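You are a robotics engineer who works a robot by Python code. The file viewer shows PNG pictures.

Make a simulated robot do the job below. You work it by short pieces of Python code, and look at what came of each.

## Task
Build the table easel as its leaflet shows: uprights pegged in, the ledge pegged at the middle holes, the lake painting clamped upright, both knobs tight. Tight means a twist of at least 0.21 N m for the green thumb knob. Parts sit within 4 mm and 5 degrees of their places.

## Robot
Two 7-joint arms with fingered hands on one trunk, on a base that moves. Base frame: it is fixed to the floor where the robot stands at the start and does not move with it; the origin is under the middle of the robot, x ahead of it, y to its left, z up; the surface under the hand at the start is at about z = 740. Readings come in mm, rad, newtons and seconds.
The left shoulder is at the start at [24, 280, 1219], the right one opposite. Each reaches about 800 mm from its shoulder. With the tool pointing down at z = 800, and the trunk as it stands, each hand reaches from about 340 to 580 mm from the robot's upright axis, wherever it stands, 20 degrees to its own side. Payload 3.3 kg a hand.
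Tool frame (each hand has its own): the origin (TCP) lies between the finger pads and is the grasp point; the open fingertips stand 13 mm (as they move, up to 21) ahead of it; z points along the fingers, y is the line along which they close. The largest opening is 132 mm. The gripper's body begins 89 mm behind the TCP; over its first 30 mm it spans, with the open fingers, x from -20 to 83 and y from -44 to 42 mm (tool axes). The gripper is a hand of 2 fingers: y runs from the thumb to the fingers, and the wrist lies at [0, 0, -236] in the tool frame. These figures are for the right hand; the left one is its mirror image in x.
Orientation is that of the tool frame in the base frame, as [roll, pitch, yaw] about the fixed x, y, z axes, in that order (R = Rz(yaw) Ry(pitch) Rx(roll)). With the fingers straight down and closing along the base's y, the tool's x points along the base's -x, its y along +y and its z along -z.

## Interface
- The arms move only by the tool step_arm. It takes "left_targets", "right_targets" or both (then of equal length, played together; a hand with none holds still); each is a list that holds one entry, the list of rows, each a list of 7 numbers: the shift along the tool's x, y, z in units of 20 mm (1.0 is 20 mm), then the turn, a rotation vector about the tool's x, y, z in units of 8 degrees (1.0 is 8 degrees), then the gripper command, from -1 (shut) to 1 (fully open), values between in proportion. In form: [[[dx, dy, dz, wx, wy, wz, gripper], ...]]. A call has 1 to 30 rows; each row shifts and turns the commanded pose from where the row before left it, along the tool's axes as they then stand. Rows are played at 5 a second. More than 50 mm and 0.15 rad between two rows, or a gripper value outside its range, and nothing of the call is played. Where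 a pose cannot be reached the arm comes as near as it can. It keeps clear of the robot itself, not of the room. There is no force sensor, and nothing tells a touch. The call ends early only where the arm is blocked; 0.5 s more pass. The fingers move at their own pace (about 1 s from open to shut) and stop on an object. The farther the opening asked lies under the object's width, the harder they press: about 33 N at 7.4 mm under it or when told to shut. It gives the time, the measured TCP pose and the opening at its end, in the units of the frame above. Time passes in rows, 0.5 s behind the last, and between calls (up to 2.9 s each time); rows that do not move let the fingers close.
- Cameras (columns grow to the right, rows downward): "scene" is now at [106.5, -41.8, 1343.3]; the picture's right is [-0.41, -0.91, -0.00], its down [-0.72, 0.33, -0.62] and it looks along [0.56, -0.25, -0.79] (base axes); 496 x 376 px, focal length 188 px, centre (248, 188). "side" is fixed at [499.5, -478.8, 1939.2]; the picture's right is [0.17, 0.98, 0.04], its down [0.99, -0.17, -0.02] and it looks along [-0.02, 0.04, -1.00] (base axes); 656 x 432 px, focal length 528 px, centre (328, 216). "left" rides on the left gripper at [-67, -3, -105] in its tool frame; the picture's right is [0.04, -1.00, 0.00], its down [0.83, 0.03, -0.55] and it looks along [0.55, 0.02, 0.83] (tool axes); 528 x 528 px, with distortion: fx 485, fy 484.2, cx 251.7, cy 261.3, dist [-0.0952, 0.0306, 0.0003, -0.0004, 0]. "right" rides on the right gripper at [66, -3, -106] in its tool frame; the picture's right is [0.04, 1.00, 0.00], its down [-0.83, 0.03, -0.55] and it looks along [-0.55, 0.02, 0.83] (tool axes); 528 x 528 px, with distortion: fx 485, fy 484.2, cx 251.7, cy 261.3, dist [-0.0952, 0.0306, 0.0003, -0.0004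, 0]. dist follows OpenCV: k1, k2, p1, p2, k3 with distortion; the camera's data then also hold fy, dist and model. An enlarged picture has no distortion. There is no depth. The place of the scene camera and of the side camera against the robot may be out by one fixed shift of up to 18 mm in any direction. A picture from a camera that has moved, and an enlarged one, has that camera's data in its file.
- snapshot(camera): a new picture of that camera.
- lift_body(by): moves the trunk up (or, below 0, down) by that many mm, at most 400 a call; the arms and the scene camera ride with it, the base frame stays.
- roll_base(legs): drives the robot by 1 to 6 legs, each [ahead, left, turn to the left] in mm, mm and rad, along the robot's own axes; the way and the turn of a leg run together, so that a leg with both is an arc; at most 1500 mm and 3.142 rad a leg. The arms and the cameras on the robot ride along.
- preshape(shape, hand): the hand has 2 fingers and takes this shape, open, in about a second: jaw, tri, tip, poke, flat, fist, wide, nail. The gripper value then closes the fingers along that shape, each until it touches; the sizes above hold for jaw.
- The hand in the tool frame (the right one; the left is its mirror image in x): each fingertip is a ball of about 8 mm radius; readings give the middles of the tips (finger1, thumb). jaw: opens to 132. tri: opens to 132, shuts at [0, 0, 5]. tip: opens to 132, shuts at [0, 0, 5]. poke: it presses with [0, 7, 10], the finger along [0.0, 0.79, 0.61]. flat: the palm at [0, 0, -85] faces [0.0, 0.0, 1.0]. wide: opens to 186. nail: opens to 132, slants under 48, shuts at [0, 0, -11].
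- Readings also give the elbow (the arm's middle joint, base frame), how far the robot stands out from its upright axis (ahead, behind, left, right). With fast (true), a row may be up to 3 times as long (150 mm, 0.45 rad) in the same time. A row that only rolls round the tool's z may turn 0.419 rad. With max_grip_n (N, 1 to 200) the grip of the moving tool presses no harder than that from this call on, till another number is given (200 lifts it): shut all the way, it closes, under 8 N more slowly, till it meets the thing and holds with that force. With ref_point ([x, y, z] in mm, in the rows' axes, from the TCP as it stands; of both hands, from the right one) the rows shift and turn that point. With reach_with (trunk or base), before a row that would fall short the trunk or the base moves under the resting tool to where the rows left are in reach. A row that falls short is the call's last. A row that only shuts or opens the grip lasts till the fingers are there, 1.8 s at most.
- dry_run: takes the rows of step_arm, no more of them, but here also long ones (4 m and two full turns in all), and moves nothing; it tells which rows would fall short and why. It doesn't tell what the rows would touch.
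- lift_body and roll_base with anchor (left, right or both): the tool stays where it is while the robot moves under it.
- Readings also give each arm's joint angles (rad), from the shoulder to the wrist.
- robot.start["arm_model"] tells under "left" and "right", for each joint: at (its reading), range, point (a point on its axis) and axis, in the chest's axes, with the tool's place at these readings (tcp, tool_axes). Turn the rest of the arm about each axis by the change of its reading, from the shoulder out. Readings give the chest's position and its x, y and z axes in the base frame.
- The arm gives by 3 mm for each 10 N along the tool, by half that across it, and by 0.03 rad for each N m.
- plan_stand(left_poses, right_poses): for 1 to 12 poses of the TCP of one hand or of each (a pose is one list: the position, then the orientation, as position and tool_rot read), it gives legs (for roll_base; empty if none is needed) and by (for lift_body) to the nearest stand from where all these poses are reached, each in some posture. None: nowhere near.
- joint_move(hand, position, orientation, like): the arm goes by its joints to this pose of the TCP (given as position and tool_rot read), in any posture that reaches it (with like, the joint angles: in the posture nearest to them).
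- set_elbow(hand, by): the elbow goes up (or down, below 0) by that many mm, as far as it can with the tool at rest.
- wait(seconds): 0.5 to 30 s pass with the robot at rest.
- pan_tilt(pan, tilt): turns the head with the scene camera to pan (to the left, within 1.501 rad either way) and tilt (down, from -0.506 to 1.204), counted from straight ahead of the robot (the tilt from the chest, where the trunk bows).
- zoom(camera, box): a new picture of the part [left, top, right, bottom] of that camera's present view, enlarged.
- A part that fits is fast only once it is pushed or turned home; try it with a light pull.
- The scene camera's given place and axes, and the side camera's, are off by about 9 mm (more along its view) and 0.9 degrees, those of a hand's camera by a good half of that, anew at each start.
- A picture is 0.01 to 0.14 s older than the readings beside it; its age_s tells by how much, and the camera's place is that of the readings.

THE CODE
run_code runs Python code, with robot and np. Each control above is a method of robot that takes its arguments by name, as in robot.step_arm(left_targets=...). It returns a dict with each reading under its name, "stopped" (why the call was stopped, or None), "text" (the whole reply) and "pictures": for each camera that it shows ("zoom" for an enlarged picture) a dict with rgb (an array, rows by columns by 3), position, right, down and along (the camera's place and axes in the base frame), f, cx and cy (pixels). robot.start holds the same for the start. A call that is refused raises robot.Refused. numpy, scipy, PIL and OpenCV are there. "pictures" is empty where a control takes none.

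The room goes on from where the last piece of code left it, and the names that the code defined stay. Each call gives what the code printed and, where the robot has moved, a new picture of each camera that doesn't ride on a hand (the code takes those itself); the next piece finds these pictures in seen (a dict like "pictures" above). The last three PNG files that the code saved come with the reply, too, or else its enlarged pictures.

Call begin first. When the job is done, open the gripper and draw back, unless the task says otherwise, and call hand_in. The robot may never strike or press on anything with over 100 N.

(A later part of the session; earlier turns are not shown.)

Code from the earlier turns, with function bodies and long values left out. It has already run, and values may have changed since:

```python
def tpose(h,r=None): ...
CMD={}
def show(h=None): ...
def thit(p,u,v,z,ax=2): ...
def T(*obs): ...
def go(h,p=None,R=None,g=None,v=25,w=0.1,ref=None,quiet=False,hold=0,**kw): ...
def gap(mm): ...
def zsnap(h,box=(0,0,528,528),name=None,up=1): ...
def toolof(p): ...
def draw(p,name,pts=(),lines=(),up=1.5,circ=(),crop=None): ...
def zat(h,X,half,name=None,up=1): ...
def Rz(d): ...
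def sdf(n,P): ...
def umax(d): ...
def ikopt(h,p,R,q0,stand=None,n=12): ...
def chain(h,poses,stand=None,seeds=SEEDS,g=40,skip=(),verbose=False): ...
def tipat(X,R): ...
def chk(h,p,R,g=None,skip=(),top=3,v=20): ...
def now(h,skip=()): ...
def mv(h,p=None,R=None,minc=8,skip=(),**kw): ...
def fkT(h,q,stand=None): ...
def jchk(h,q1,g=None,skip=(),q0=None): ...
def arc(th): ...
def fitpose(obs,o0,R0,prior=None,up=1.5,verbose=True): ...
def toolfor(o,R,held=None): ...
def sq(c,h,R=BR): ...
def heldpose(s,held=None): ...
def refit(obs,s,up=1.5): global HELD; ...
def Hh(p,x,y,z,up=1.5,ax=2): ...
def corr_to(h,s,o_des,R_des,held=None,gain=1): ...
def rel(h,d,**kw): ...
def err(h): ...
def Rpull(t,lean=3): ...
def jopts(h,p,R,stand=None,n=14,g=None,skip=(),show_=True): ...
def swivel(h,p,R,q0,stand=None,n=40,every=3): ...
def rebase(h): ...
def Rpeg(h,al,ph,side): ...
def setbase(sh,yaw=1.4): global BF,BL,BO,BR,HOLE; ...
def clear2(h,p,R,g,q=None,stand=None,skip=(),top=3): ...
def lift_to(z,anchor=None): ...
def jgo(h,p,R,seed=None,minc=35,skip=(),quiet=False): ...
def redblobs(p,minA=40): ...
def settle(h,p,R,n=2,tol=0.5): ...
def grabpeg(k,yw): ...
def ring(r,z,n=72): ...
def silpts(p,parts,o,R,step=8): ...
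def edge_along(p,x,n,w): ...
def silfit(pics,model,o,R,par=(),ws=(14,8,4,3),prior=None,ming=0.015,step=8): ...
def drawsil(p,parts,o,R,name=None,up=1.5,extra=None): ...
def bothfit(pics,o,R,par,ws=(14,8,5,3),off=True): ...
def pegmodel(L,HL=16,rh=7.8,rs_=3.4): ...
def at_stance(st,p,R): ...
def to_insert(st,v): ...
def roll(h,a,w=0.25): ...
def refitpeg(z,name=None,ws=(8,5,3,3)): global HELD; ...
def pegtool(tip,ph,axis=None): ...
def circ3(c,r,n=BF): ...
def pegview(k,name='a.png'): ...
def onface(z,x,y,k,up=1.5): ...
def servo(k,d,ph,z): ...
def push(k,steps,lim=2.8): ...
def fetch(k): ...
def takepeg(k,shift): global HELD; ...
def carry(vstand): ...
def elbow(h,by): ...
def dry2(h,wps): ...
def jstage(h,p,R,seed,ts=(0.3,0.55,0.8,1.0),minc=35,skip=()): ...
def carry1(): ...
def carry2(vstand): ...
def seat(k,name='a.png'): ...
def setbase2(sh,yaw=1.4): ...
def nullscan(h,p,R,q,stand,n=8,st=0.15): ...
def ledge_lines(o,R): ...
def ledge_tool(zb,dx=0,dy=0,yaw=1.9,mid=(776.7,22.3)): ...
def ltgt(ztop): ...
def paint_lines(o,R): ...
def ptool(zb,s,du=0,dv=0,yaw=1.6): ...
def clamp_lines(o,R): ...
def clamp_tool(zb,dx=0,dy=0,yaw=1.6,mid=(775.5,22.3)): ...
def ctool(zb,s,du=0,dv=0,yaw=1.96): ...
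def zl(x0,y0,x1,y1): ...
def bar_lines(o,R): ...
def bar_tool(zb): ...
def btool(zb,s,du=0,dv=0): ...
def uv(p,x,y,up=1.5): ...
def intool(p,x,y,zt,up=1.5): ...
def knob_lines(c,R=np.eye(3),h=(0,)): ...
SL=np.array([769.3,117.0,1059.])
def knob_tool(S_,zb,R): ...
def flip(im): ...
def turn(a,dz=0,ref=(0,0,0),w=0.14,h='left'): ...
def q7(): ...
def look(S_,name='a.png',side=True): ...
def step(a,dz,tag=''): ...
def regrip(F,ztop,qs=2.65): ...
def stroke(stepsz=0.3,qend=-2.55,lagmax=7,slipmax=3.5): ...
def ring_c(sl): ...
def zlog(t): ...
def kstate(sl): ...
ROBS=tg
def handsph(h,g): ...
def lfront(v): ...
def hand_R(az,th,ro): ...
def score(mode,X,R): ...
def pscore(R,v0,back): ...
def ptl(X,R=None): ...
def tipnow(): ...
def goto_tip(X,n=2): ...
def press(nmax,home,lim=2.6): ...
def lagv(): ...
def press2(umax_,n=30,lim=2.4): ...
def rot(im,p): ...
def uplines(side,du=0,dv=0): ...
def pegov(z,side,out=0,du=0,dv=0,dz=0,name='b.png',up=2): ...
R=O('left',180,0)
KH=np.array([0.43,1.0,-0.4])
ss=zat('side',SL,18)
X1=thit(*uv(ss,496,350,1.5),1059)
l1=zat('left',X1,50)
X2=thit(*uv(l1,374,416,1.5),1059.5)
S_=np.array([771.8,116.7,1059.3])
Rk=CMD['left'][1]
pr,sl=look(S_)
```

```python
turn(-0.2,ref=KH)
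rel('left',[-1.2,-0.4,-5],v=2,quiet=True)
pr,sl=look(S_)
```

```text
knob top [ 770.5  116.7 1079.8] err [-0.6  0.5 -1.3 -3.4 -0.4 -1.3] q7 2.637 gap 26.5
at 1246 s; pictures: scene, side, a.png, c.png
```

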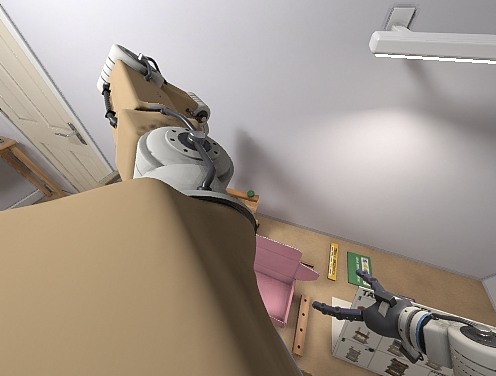

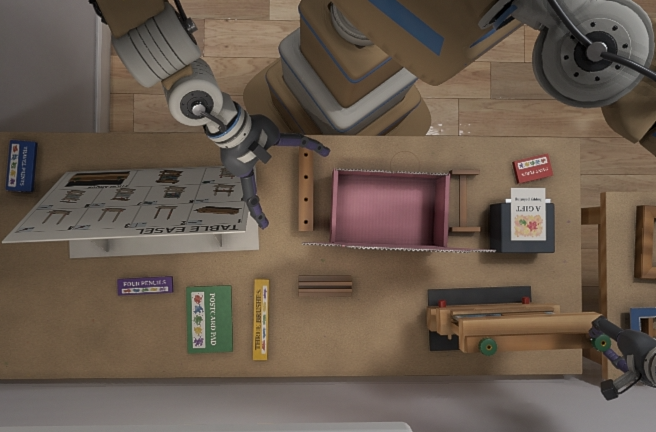

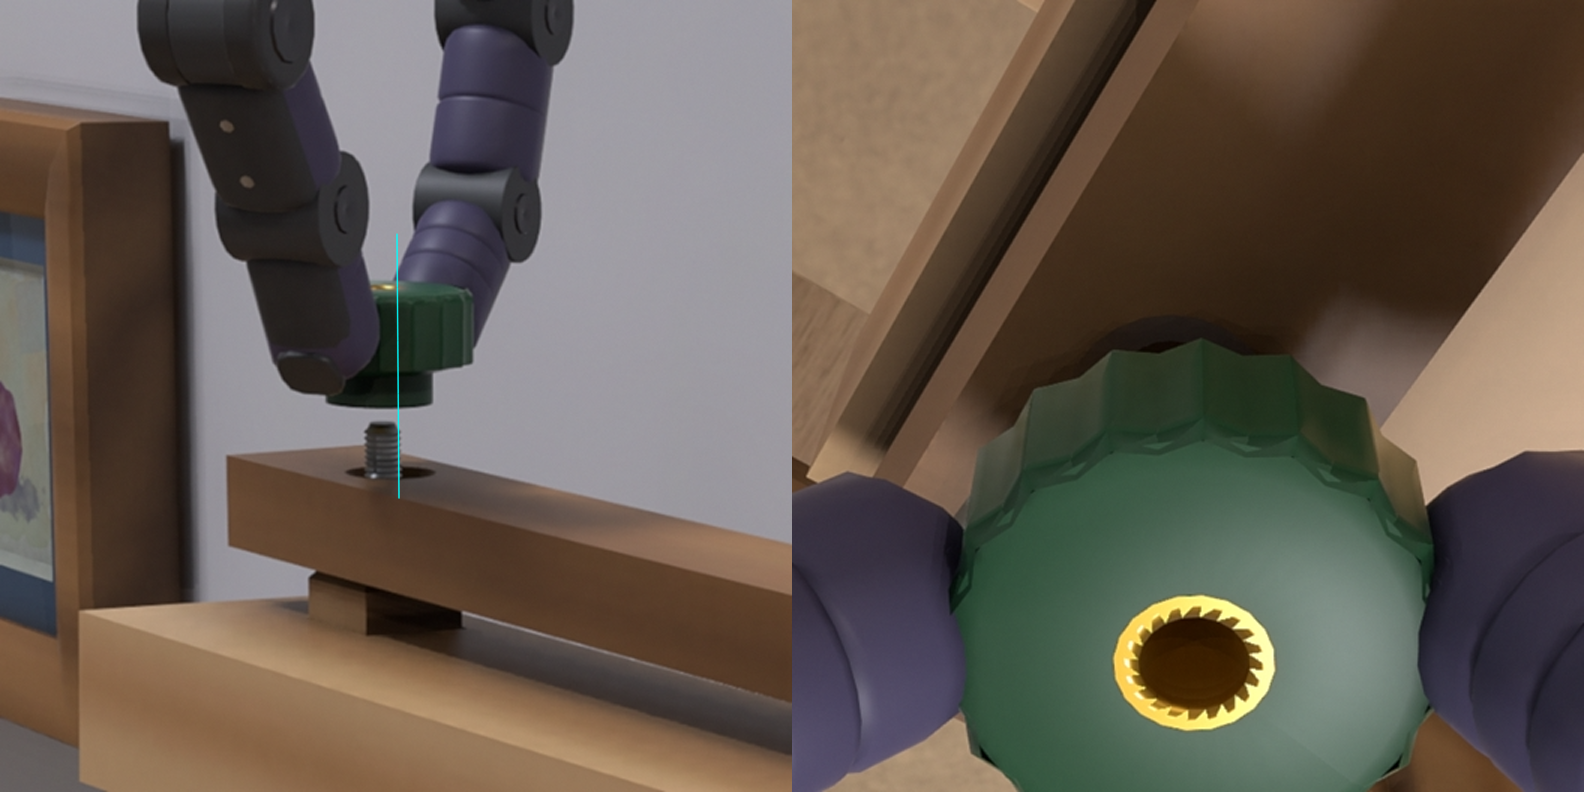

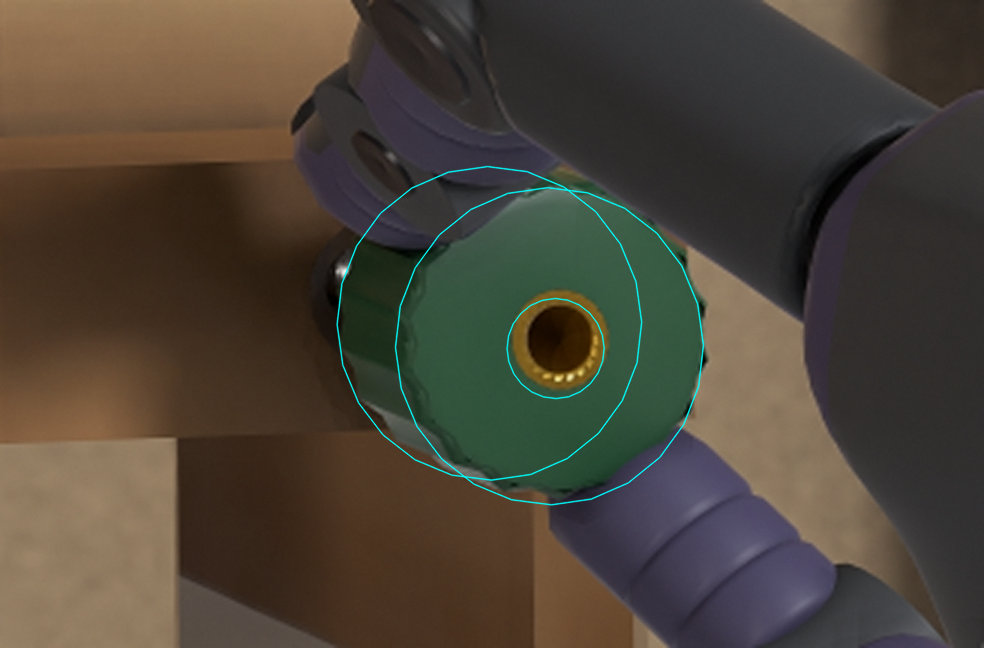

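```python
rel('left',[0.5,0.2,-2.5],v=1.5,quiet=True);zlog('a')
rel('left',[0,0,-2.2],v=1.5,quiet=True);zlog('b')
pr,sl=look(S_)
```

```text
a cmd z 1077.9  read z 1076.7 1077.4 ring px [267.5 441.4] gap 26.5
b cmd z 1075.7  read z 1074.9 1074.5 ring px [267.5 440.9] gap 26.5
knob top [ 771.8  116.3 1074.9] err [ 0.8 -0.3 -0.8 -5.  -1.5 -1.3] q7 2.642 gap 26.5
at 1247 s; pictures: scene, side, a.png, c.png
```

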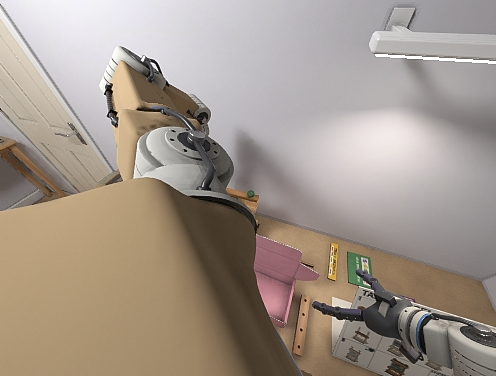

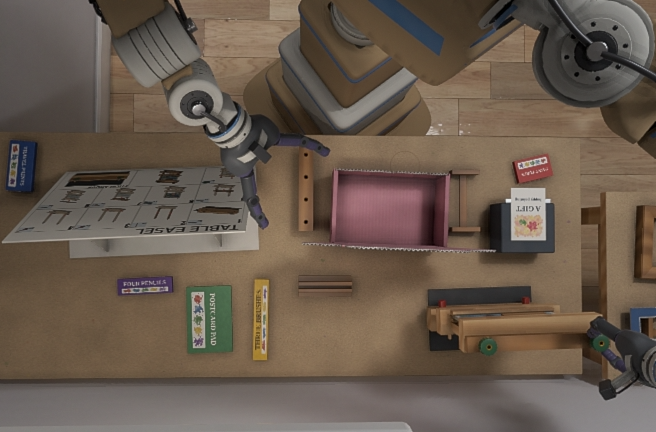

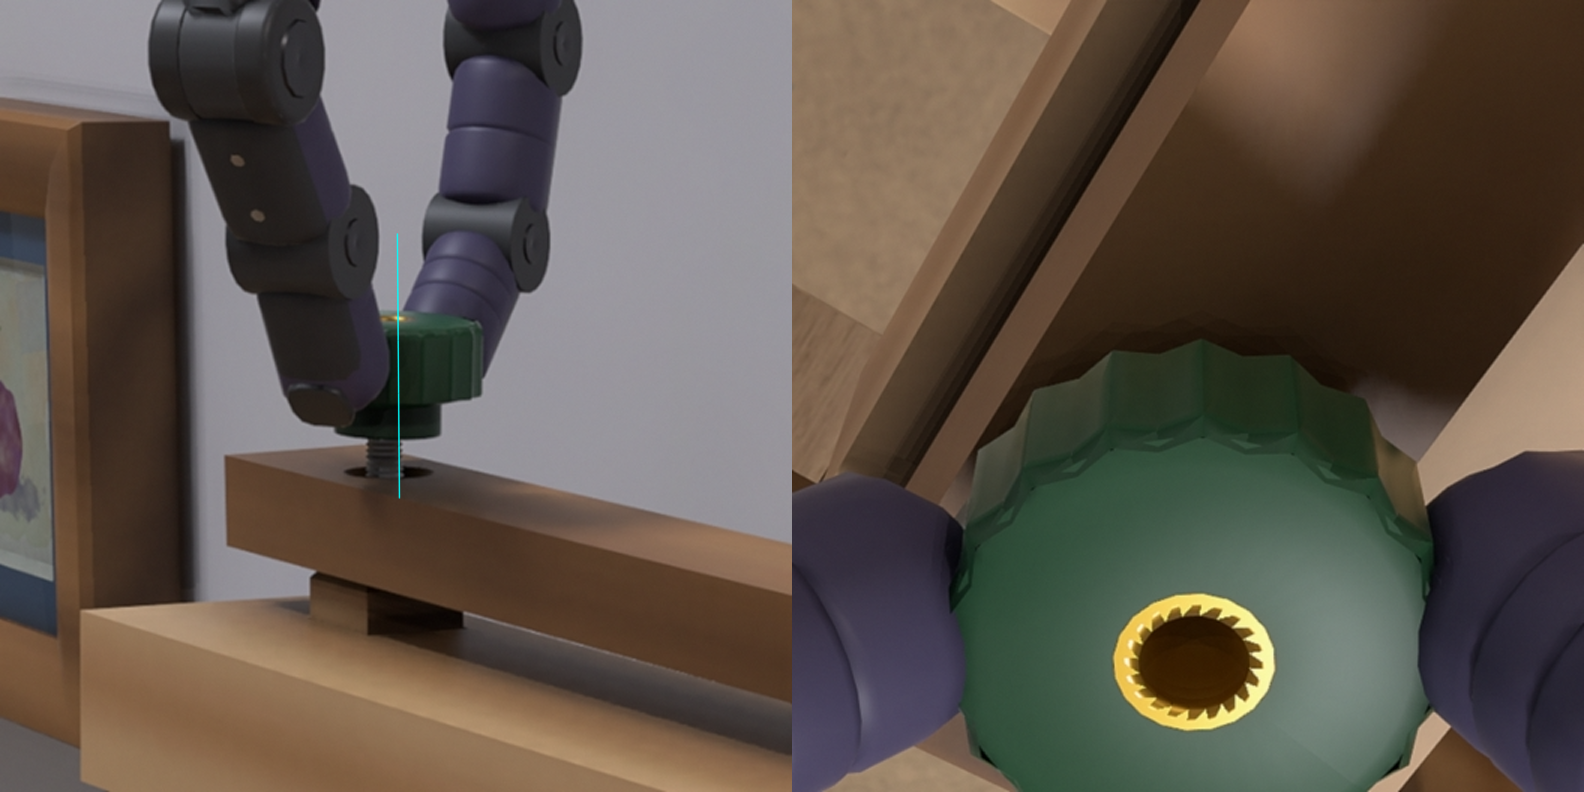

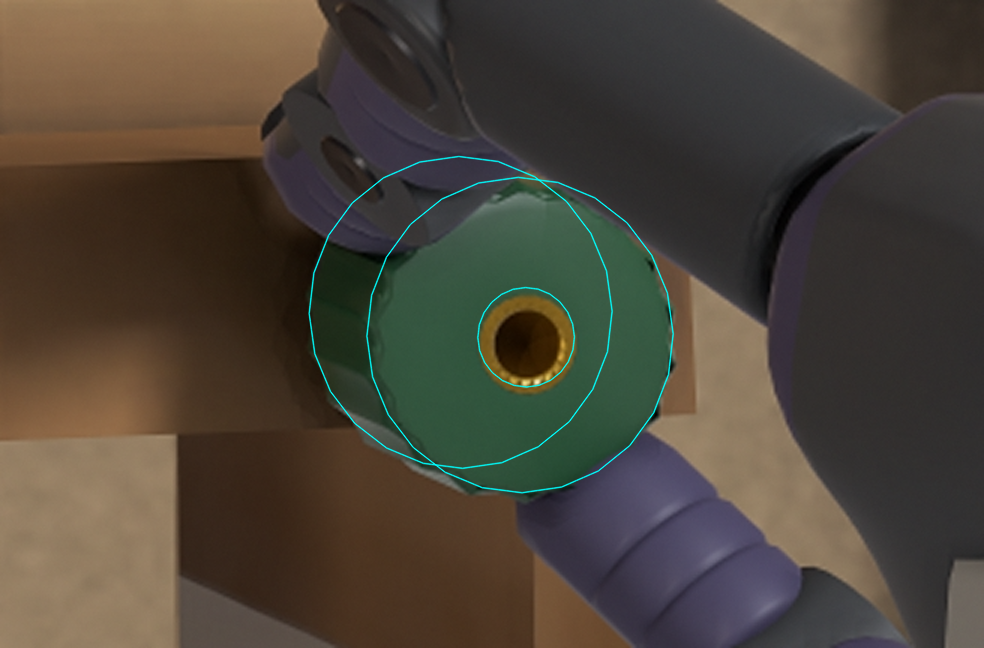

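```python
for k in range(4):
    sl,lag,ph=step(0.65,0.35);zlog(k)
pr,sl=look(S_)
```

```text
q7 2.046 lag 2.7 1.6  phase -3.5 (5.56) pos err [ 0.5  0.5 -1.9] gap 26.5 [[-0.3, 19.7, 4.2], [0.5, -18.8, 4.5]]
0 cmd z 1075.4  read z 1073.5 1073.5 ring px [268.1 441.7] gap 26.5
 q7 1.463 lag -0.3 -0.7  phase -3.4 (3.12) pos err [ 0.4  0.4 -0.3] gap 26.5 [[-0.3, 19.7, 4.2], [0.5, -18.8, 4.5]]
1 cmd z 1075.0  read z 1074.7 1074.7 ring px [268.1 441.3] gap 26.5
 q7 0.881 lag 3.7 2.3  phase -3.8 (3.75) pos err [ 1.6 -0.6 -0.3] gap 26.5 [[-0.3, 19.7, 4.2], [0.5, -18.8, 4.5]]
2 cmd z 1074.7  read z 1074.4 1073.8 ring px [267.9 441.8] gap 26.5
 q7 0.291 lag -6.3 -5.3  phase -4.0 (4.46) pos err [ 0.1 -0.6 -1.1] gap 26.5 [[-0.3, 19.7, 4.2], [0.5, -18.8, 4.5]]
3 cmd z 1074.3  read z 1073.2 1073.3 ring px [268.1 441.7] gap 26.5
knob top [ 771.7  114.9 1073.7] err [ 0.1 -0.6 -1.1 -4.5 -1.2 -6.3] q7 0.291 gap 26.5
at 1254 s; pictures: scene, side, a.png, c.png
```

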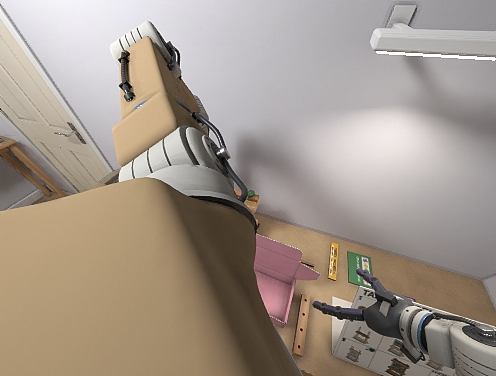

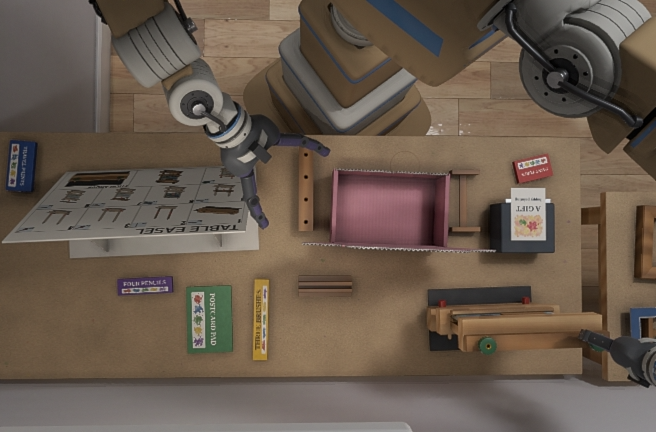

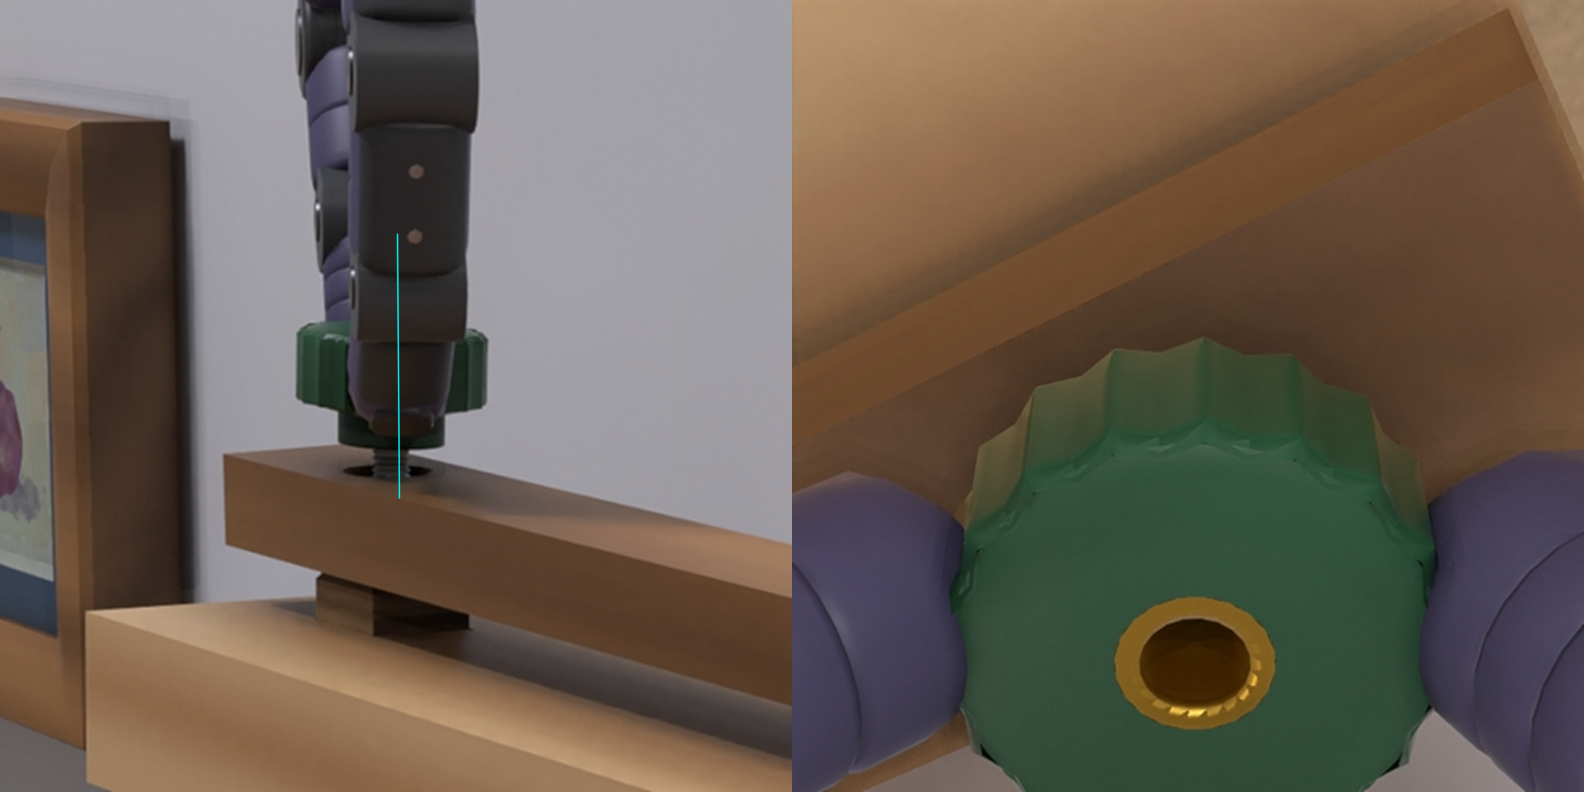

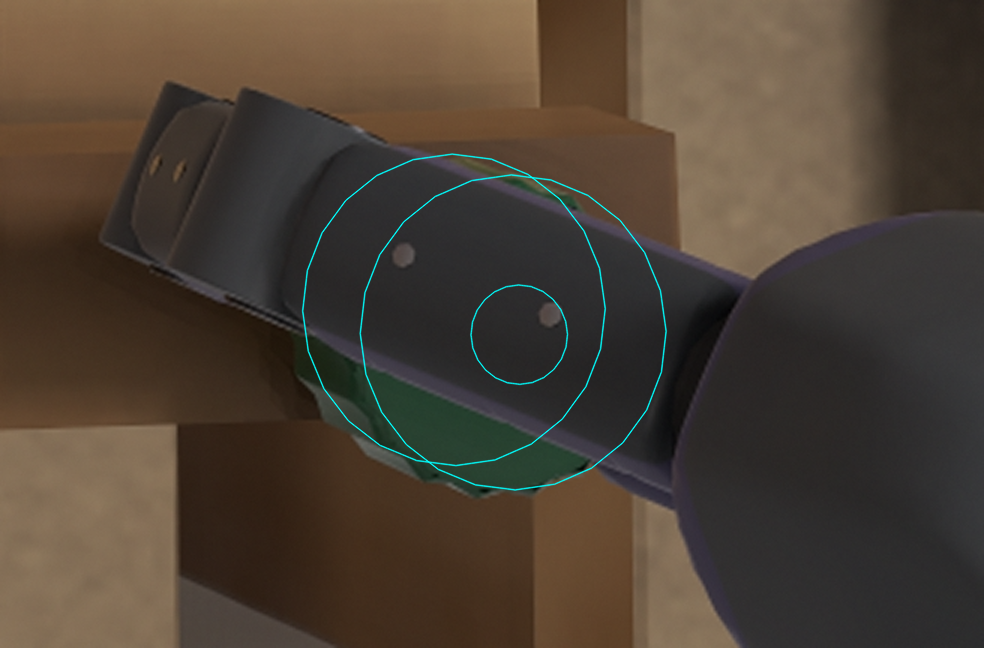

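```python
rel('left',[0,1.2,0],quiet=True)
for k in range(4):
    sl,lag,ph=step(0.72,0.55);zlog(k)
pr,sl=look(S_)
```

```text
q7 -0.377 lag -2.3 -3.1  phase -3.0 (3.76) pos err [-0.2 -0.5 -2.5] gap 25.9 [[-0.1, 21.8, 3.7], [0.5, -18.8, 4.5]]
0 cmd z 1073.8  read z 1071.3 1071.5 ring px [266.7 439.7] gap 25.9
 q7 -1.021 lag -3.3 -3.1  phase -2.9 (3.80) pos err [ 0.  -0.1 -2.2] gap 25.9 [[-0.1, 21.8, 3.7], [0.5, -18.8, 4.5]]
1 cmd z 1073.2  read z 1071.0 1071.2 ring px [267.6 441.8] gap 25.9
 q7 -1.663 lag -3.3 -3.4  phase -2.5 (4.62) pos err [-0.2 -0.8 -0.5] gap 25.9 [[-0.3, 19.7, 4.1], [0.5, -18.8, 4.5]]
2 cmd z 1072.7  read z 1072.2 1072.6 ring px [267.9 440. ] gap 25.9
 q7 -2.306 lag -4.5 -5.9  phase -2.7 (3.43) pos err [ 0.5  0.7 -1.6] gap 25.9 [[-0.3, 19.7, 4.1], [0.5, -18.8, 4.5]]
3 cmd z 1072.1  read z 1070.5 1071.3 ring px [268.2 442.5] gap 25.9
knob top [ 772.3  118.2 1071.7] err [ 0.5  0.7 -1.6  0.3 -8.2 -4.5] q7 -2.306 gap 25.9
at 1260 s; pictures: scene, side, a.png, c.png
```

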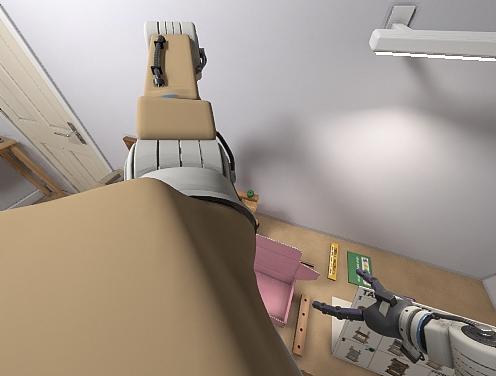

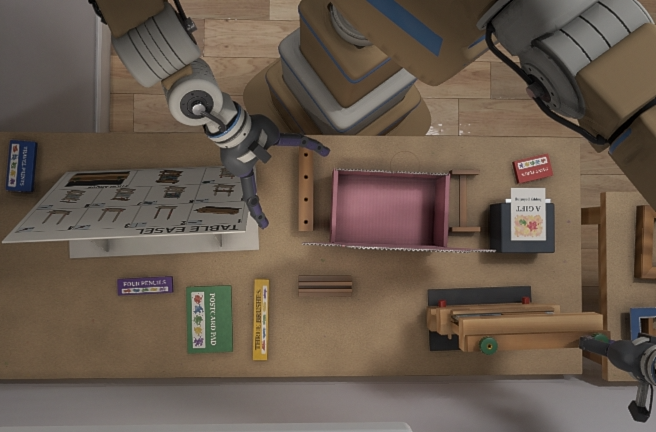

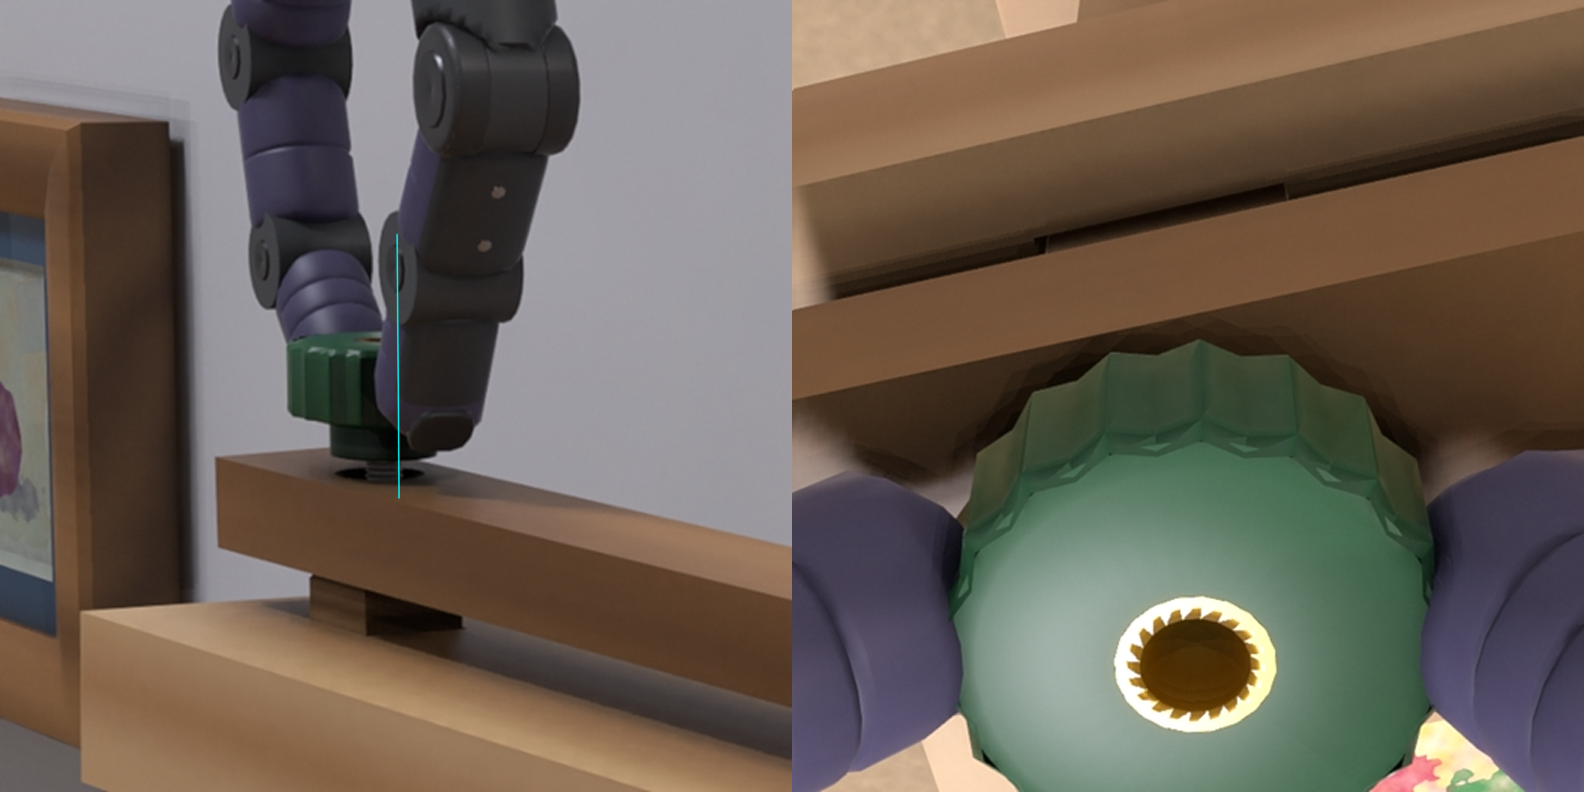

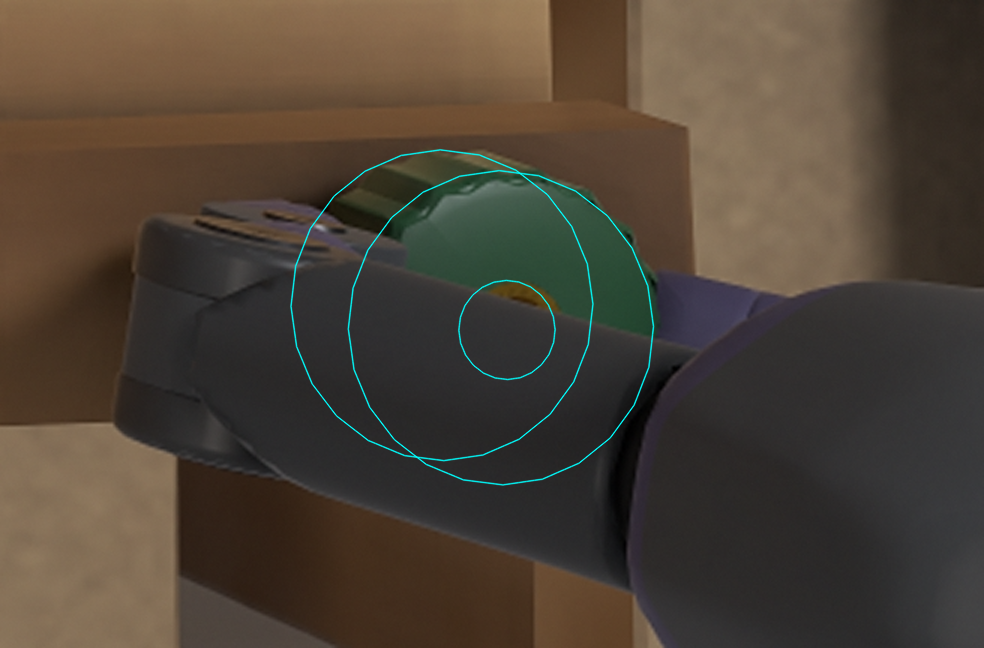

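```python
show('left');print(now('left',('stL',)))
go('left',g=gap(42),hold=3,quiet=True);turn(-(2.55-q7()),ref=KH);turn(-(2.62-q7()),ref=KH);show('left')
pr,sl=look(S_)
c=ring_c(sl);print(c,thit(sl,c[0],c[1],1071.3),intool(sl,c[0],c[1],-0.4,up=1))
```

```text
left [ 771.89  117.31 1070.5 ] z [0.01, 0.0, -1.0] y [0.17, 0.99, 0.0] gap 25.9  err [ 0.53  0.66 -1.6 ] rot(mrad) [ 0.27 -8.15 -4.5 ] 
   q [-0.18, 1.92, -1.42, 1.47, 0.05, 0.43, -2.31] elb [ 653.05   32.59 1542.9 ]
robot [ 176.52 -271.16  -53.48] chest z 1471.0 t 1260.3 stopped None
[(8, 'bar', 'tip'), (25, 'upL', 'tip'), (31, 'clamp', 'tip')]
left [ 771.48  117.34 1071.4 ] z [0.0, -0.0, -1.0] y [0.87, 0.5, 0.0] gap 43.3  err [ 1.03  0.51 -0.7 ] rot(mrad) [-0.57 -1.01  3.67] 
   q [1.1, 1.92, -1.92, 1.38, -0.8, 0.3, 2.57] elb [ 594.16  104.03 1500.3 ]
robot [ 176.52 -271.16  -53.48] chest z 1476.4 t 1270.8 stopped None
knob top [ 772.1  118.3 1071.7] err [ 1.   0.5 -0.7 -0.6 -1.   3.7] q7 2.569 gap 43.3
[277.68 433.6 ] [ 771.5   117.73 1071.3 ] [-0.01  0.15 -0.4 ]
at 1271 s; pictures: scene, side, a.png, c.png
```

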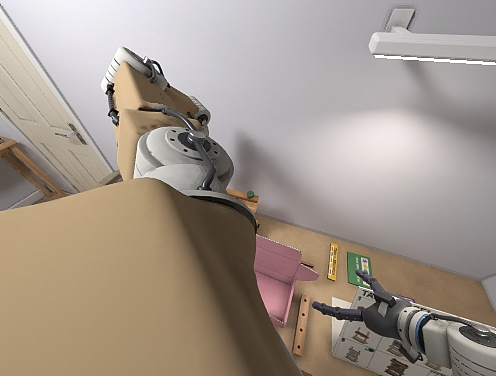

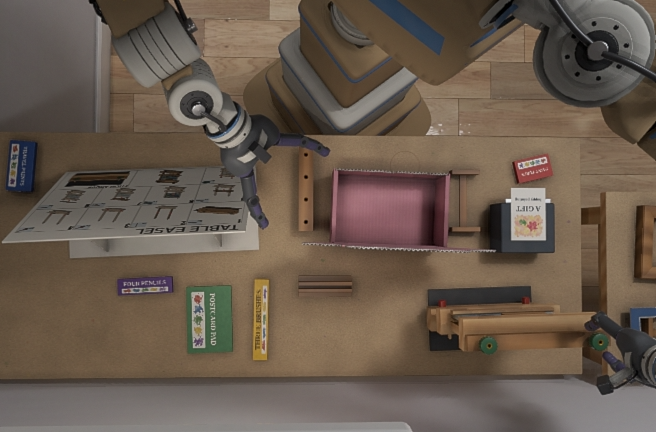

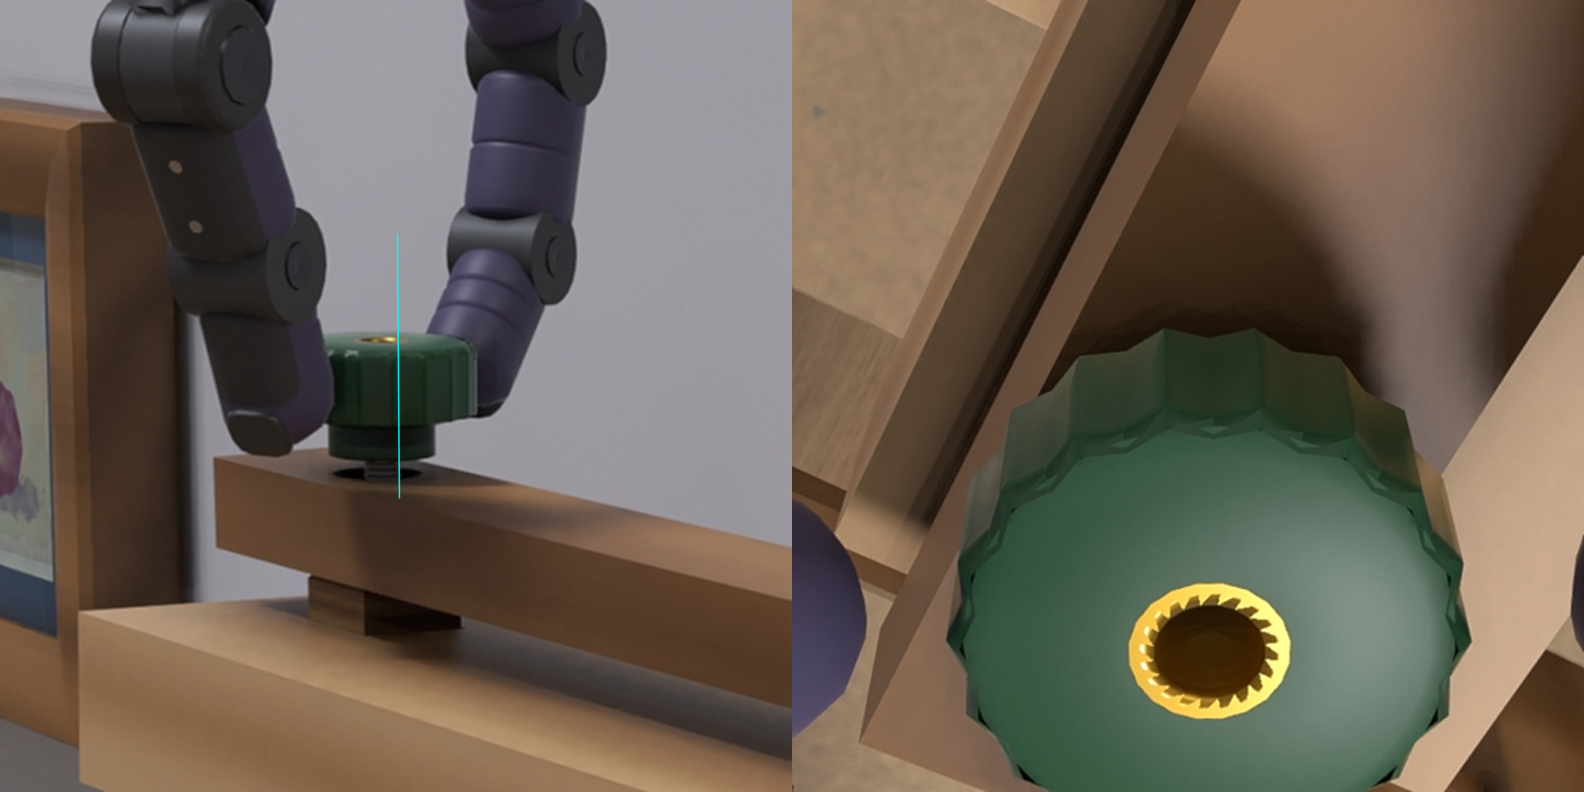

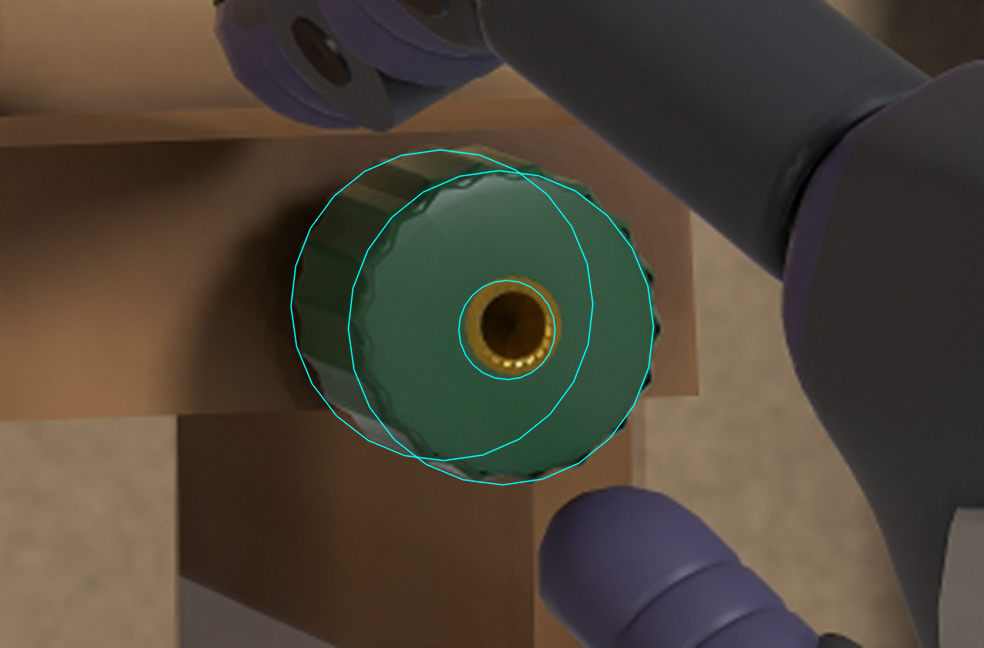

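```python
KH=np.array([0.3,0.8,-0.4])
def centre(ztop,n=2):
    for k in range(n):
        sl=zsnap('left',(170,110,350,290));c=ring_c(sl);kc=intool(sl,c[0],c[1],KH[2],up=1);tp,tR=toolof(sl);z_=(tp[2]+tpose('left')[0][2])/2+0.4
        d=tR@(kc-KH);d[2]=ztop-z_
        print('  centre',np.round(d,1))
        if np.linalg.norm(d)>4: raise RuntimeError('off')
        if np.linalg.norm(d[:2])<0.6 and abs(d[2])<0.9: break
        rel('left',0.7*d,quiet=True)
def rewind(qs=2.6):
    go('left',g=gap(42),hold=3,quiet=True);turn(-(qs-q7())*1.05,ref=KH,w=0.2 if False else 0.14)
centre(1071.3,1)
go('left',g=-1,hold=5,max_grip_n=15,quiet=True)
r1=stroke(stepsz=0.62,qend=-2.4,lagmax=9)
rewind();centre(1070.6)
pr,sl=look(S_)
```

```text
centre [-0.4 -0.6 -0.4]
 q7 2.000 lag -1.3 -1.5  phase -9.4 (6.46) pos err [ 0.5  0.5 -2.3] gap 27.2 [[0.0, 19.3, 3.5], [-0.1, -18.7, 3.9]]
 q7 1.445 lag 1.7 1.4  phase -9.4 (3.89) pos err [ 0.3  0.1 -2.3] gap 27.2 [[0.0, 19.3, 3.5], [-0.1, -18.7, 3.9]]
 q7 0.890 lag 3.7 3.3  phase -9.7 (3.90) pos err [-0.2 -0.1 -0.6] gap 27.1 [[0.0, 19.3, 3.5], [-0.1, -18.7, 3.9]]
 q7 0.328 lag -0.3 -0.0  phase -9.6 (4.35) pos err [-0.6 -0.4 -0.3] gap 26.9 [[0.0, 19.3, 3.5], [-0.1, -18.7, 3.9]]
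 q7 -0.255 lag -1.3 -1.4  phase -9.0 (5.05) pos err [ 0.9 -0.1 -1. ] gap 26.7 [[-0.3, 19.5, 5.1], [-0.1, -18.7, 3.9]]
 q7 -0.810 lag 1.7 1.7  phase -9.0 (4.92) pos err [ 0.5  0.1 -1.6] gap 26.7 [[-0.3, 19.5, 5.1], [-0.1, -18.7, 3.9]]
 q7 -1.365 lag 3.7 3.8  phase -8.6 (4.17) pos err [ 0.1  0.3 -1.5] gap 26.7 [[-0.3, 19.5, 5.1], [-0.1, -18.7, 3.9]]
 q7 -1.925 lag 2.7 2.6  phase -8.4 (4.35) pos err [ 0.9  0.4 -0.3] gap 25.4 [[-0.4, 20.0, 4.2], [-0.2, -20.1, 4.5]]
 q7 -2.344 lag 5.5 6.5  phase -8.2 (4.04) pos err [-1.2  0.6  0.6] gap 24.9 [[-0.4, 20.0, 4.2], [-0.2, -20.1, 4.5]]
  centre [-0.9  0.1 -0.5]
  centre [-0.7 -0.1  1.1]
knob top [ 769.5  116.7 1071.6] err [-0.3 -0.6 -0.1 -0.3 -2.8 -0.4] q7 2.354 gap 41.9
at 1297 s; pictures: scene, side, a.png, c.png
```

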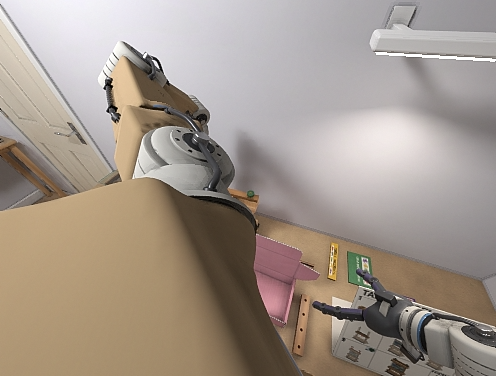

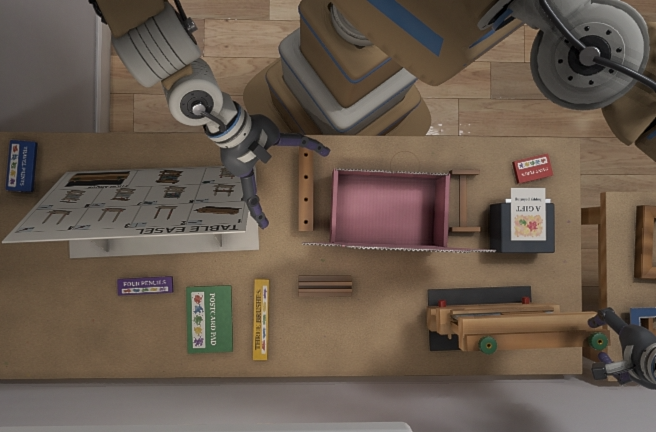

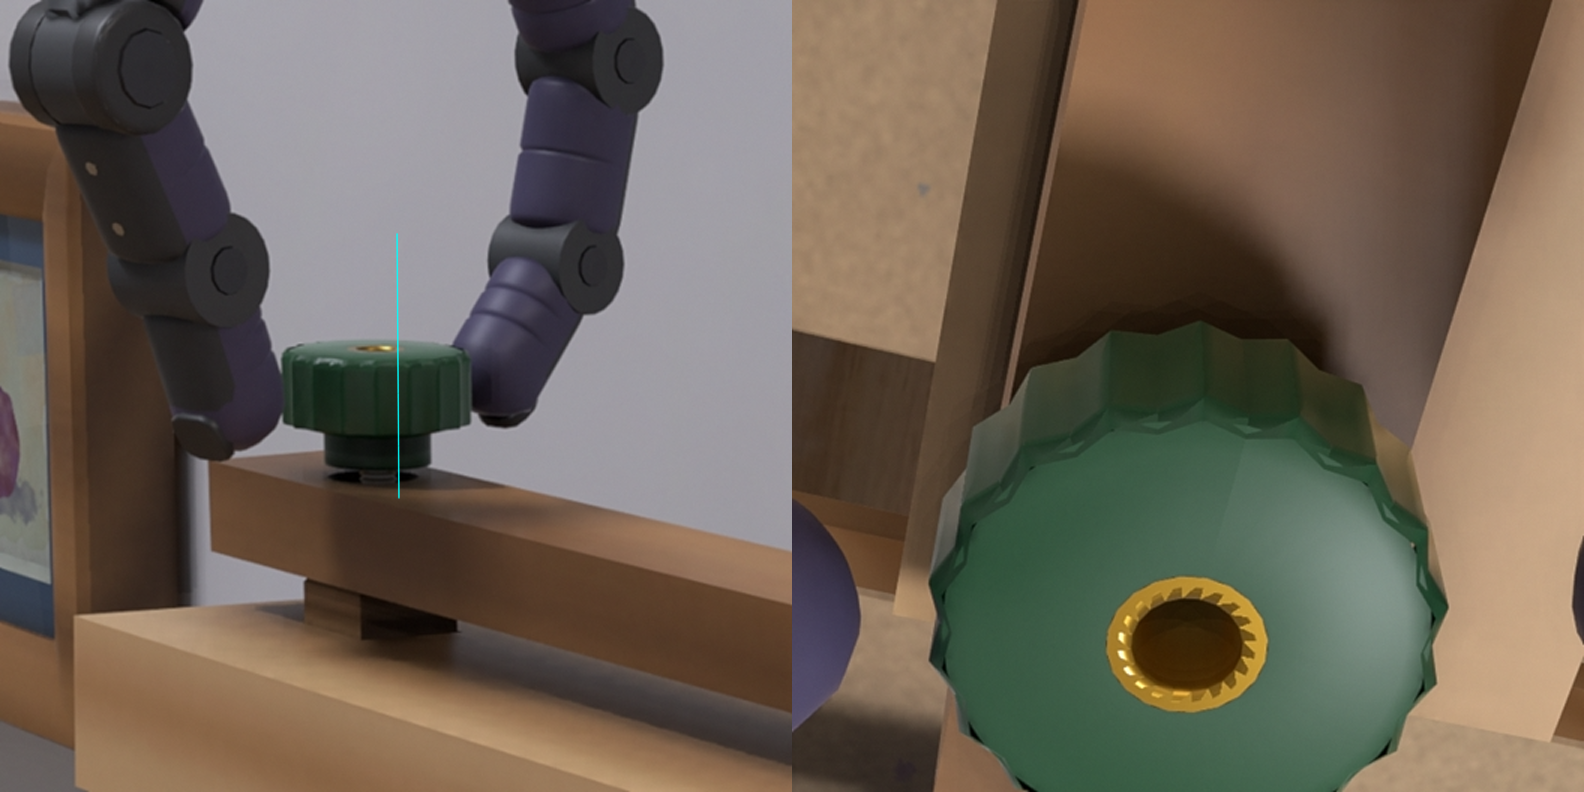

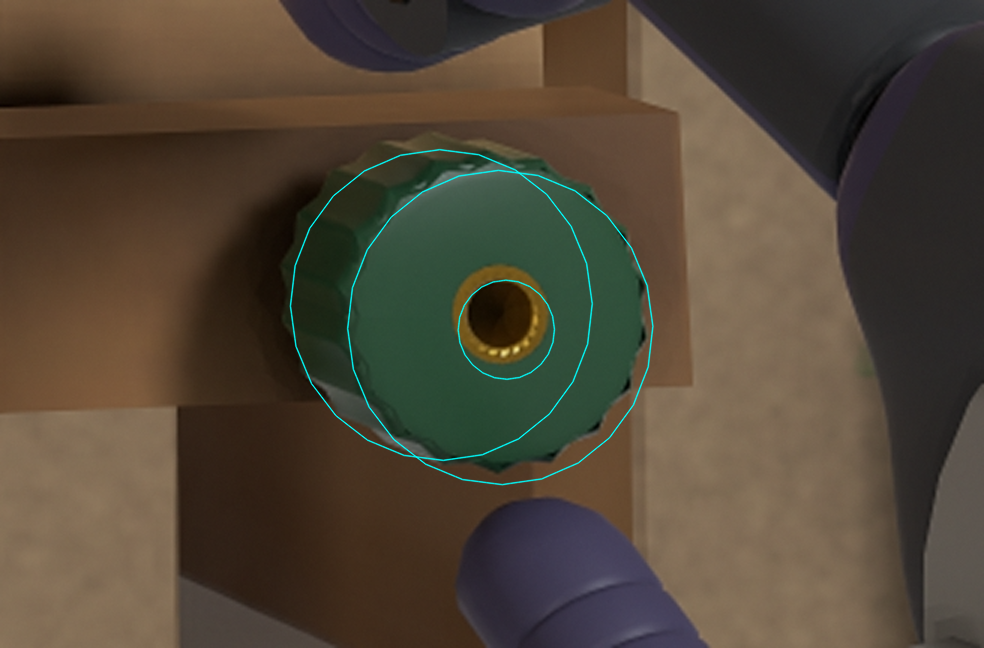

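```python
S_=np.array([770.5,116.8,1059.3])
turn(-0.25,ref=KH);centre(1070.6,1)
go('left',g=-1,hold=5,max_grip_n=15,quiet=True)
r1=stroke(stepsz=0.62,qend=-2.4,lagmax=9)
if not r1:
    rewind(2.85);centre(1069.8)
pr,sl=look(S_)
```

```text
centre [ 0.2 -1.3 -0.7]
 q7 2.025 lag 2.6 2.6  phase 3.6 (4.25) pos err [-0.4  0.3 -0.2] gap 24.8 [[-0.2, 21.4, 5.2], [-0.4, -20.4, 4.8]]
 q7 1.442 lag -1.4 -1.3  phase 3.3 (3.27) pos err [-0.3 -0.3  0.5] gap 24.7 [[-0.2, 21.4, 5.2], [0.7, -18.6, 4.2]]
 q7 0.885 lag 2.6 3.0  phase 2.6 (2.79) pos err [ 1.2  0.2 -0.7] gap 24.8 [[-0.2, 21.4, 5.2], [0.7, -18.6, 4.2]]
 q7 0.328 lag 4.6 4.8  phase 2.8 (3.35) pos err [ 1.5 -0.6 -0.6] gap 24.8 [[-0.2, 21.4, 5.2], [0.7, -18.6, 4.2]]
 q7 -0.232 lag 2.6 1.2  phase 3.1 (4.05) pos err [ 1.5 -0.7 -0.5] gap 24.8 [[-0.2, 21.4, 5.2], [0.7, -18.6, 4.2]]
 q7 -0.791 lag 2.6 2.8  phase 3.3 (4.01) pos err [1.5 0.1 0.1] gap 25.1 [[-0.2, 21.4, 5.2], [0.7, -18.6, 4.2]]
 q7 -1.374 lag 3.6 2.4  phase 3.7 (4.19) pos err [ 1.7 -1.2 -0.1] gap 25.1 [[-0.2, 21.4, 5.2], [0.7, -18.6, 4.2]]
 q7 -1.927 lag 4.6 5.5  phase 4.1 (4.80) pos err [ 1.2 -1.1 -0.5] gap 25.2 [[-0.7, 21.7, 4.1], [0.7, -18.6, 4.2]]
 q7 -2.347 lag 10.4 10.9  phase 4.2 (3.65) pos err [-0.1  0.2 -0.6] gap 25.2 [[-0.7, 21.7, 4.1], [0.7, -18.6, 4.2]]
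  centre [-0.4 -0.  -1.4]
  centre [-0.1  0.1 -0.1]
knob top [ 769.7  117.1 1070.1] err [-0.6  0.4  0.3 -2.7  2.5  5.7] q7 2.606 gap 42.4
at 1326 s; pictures: scene, side, a.png, c.png
```

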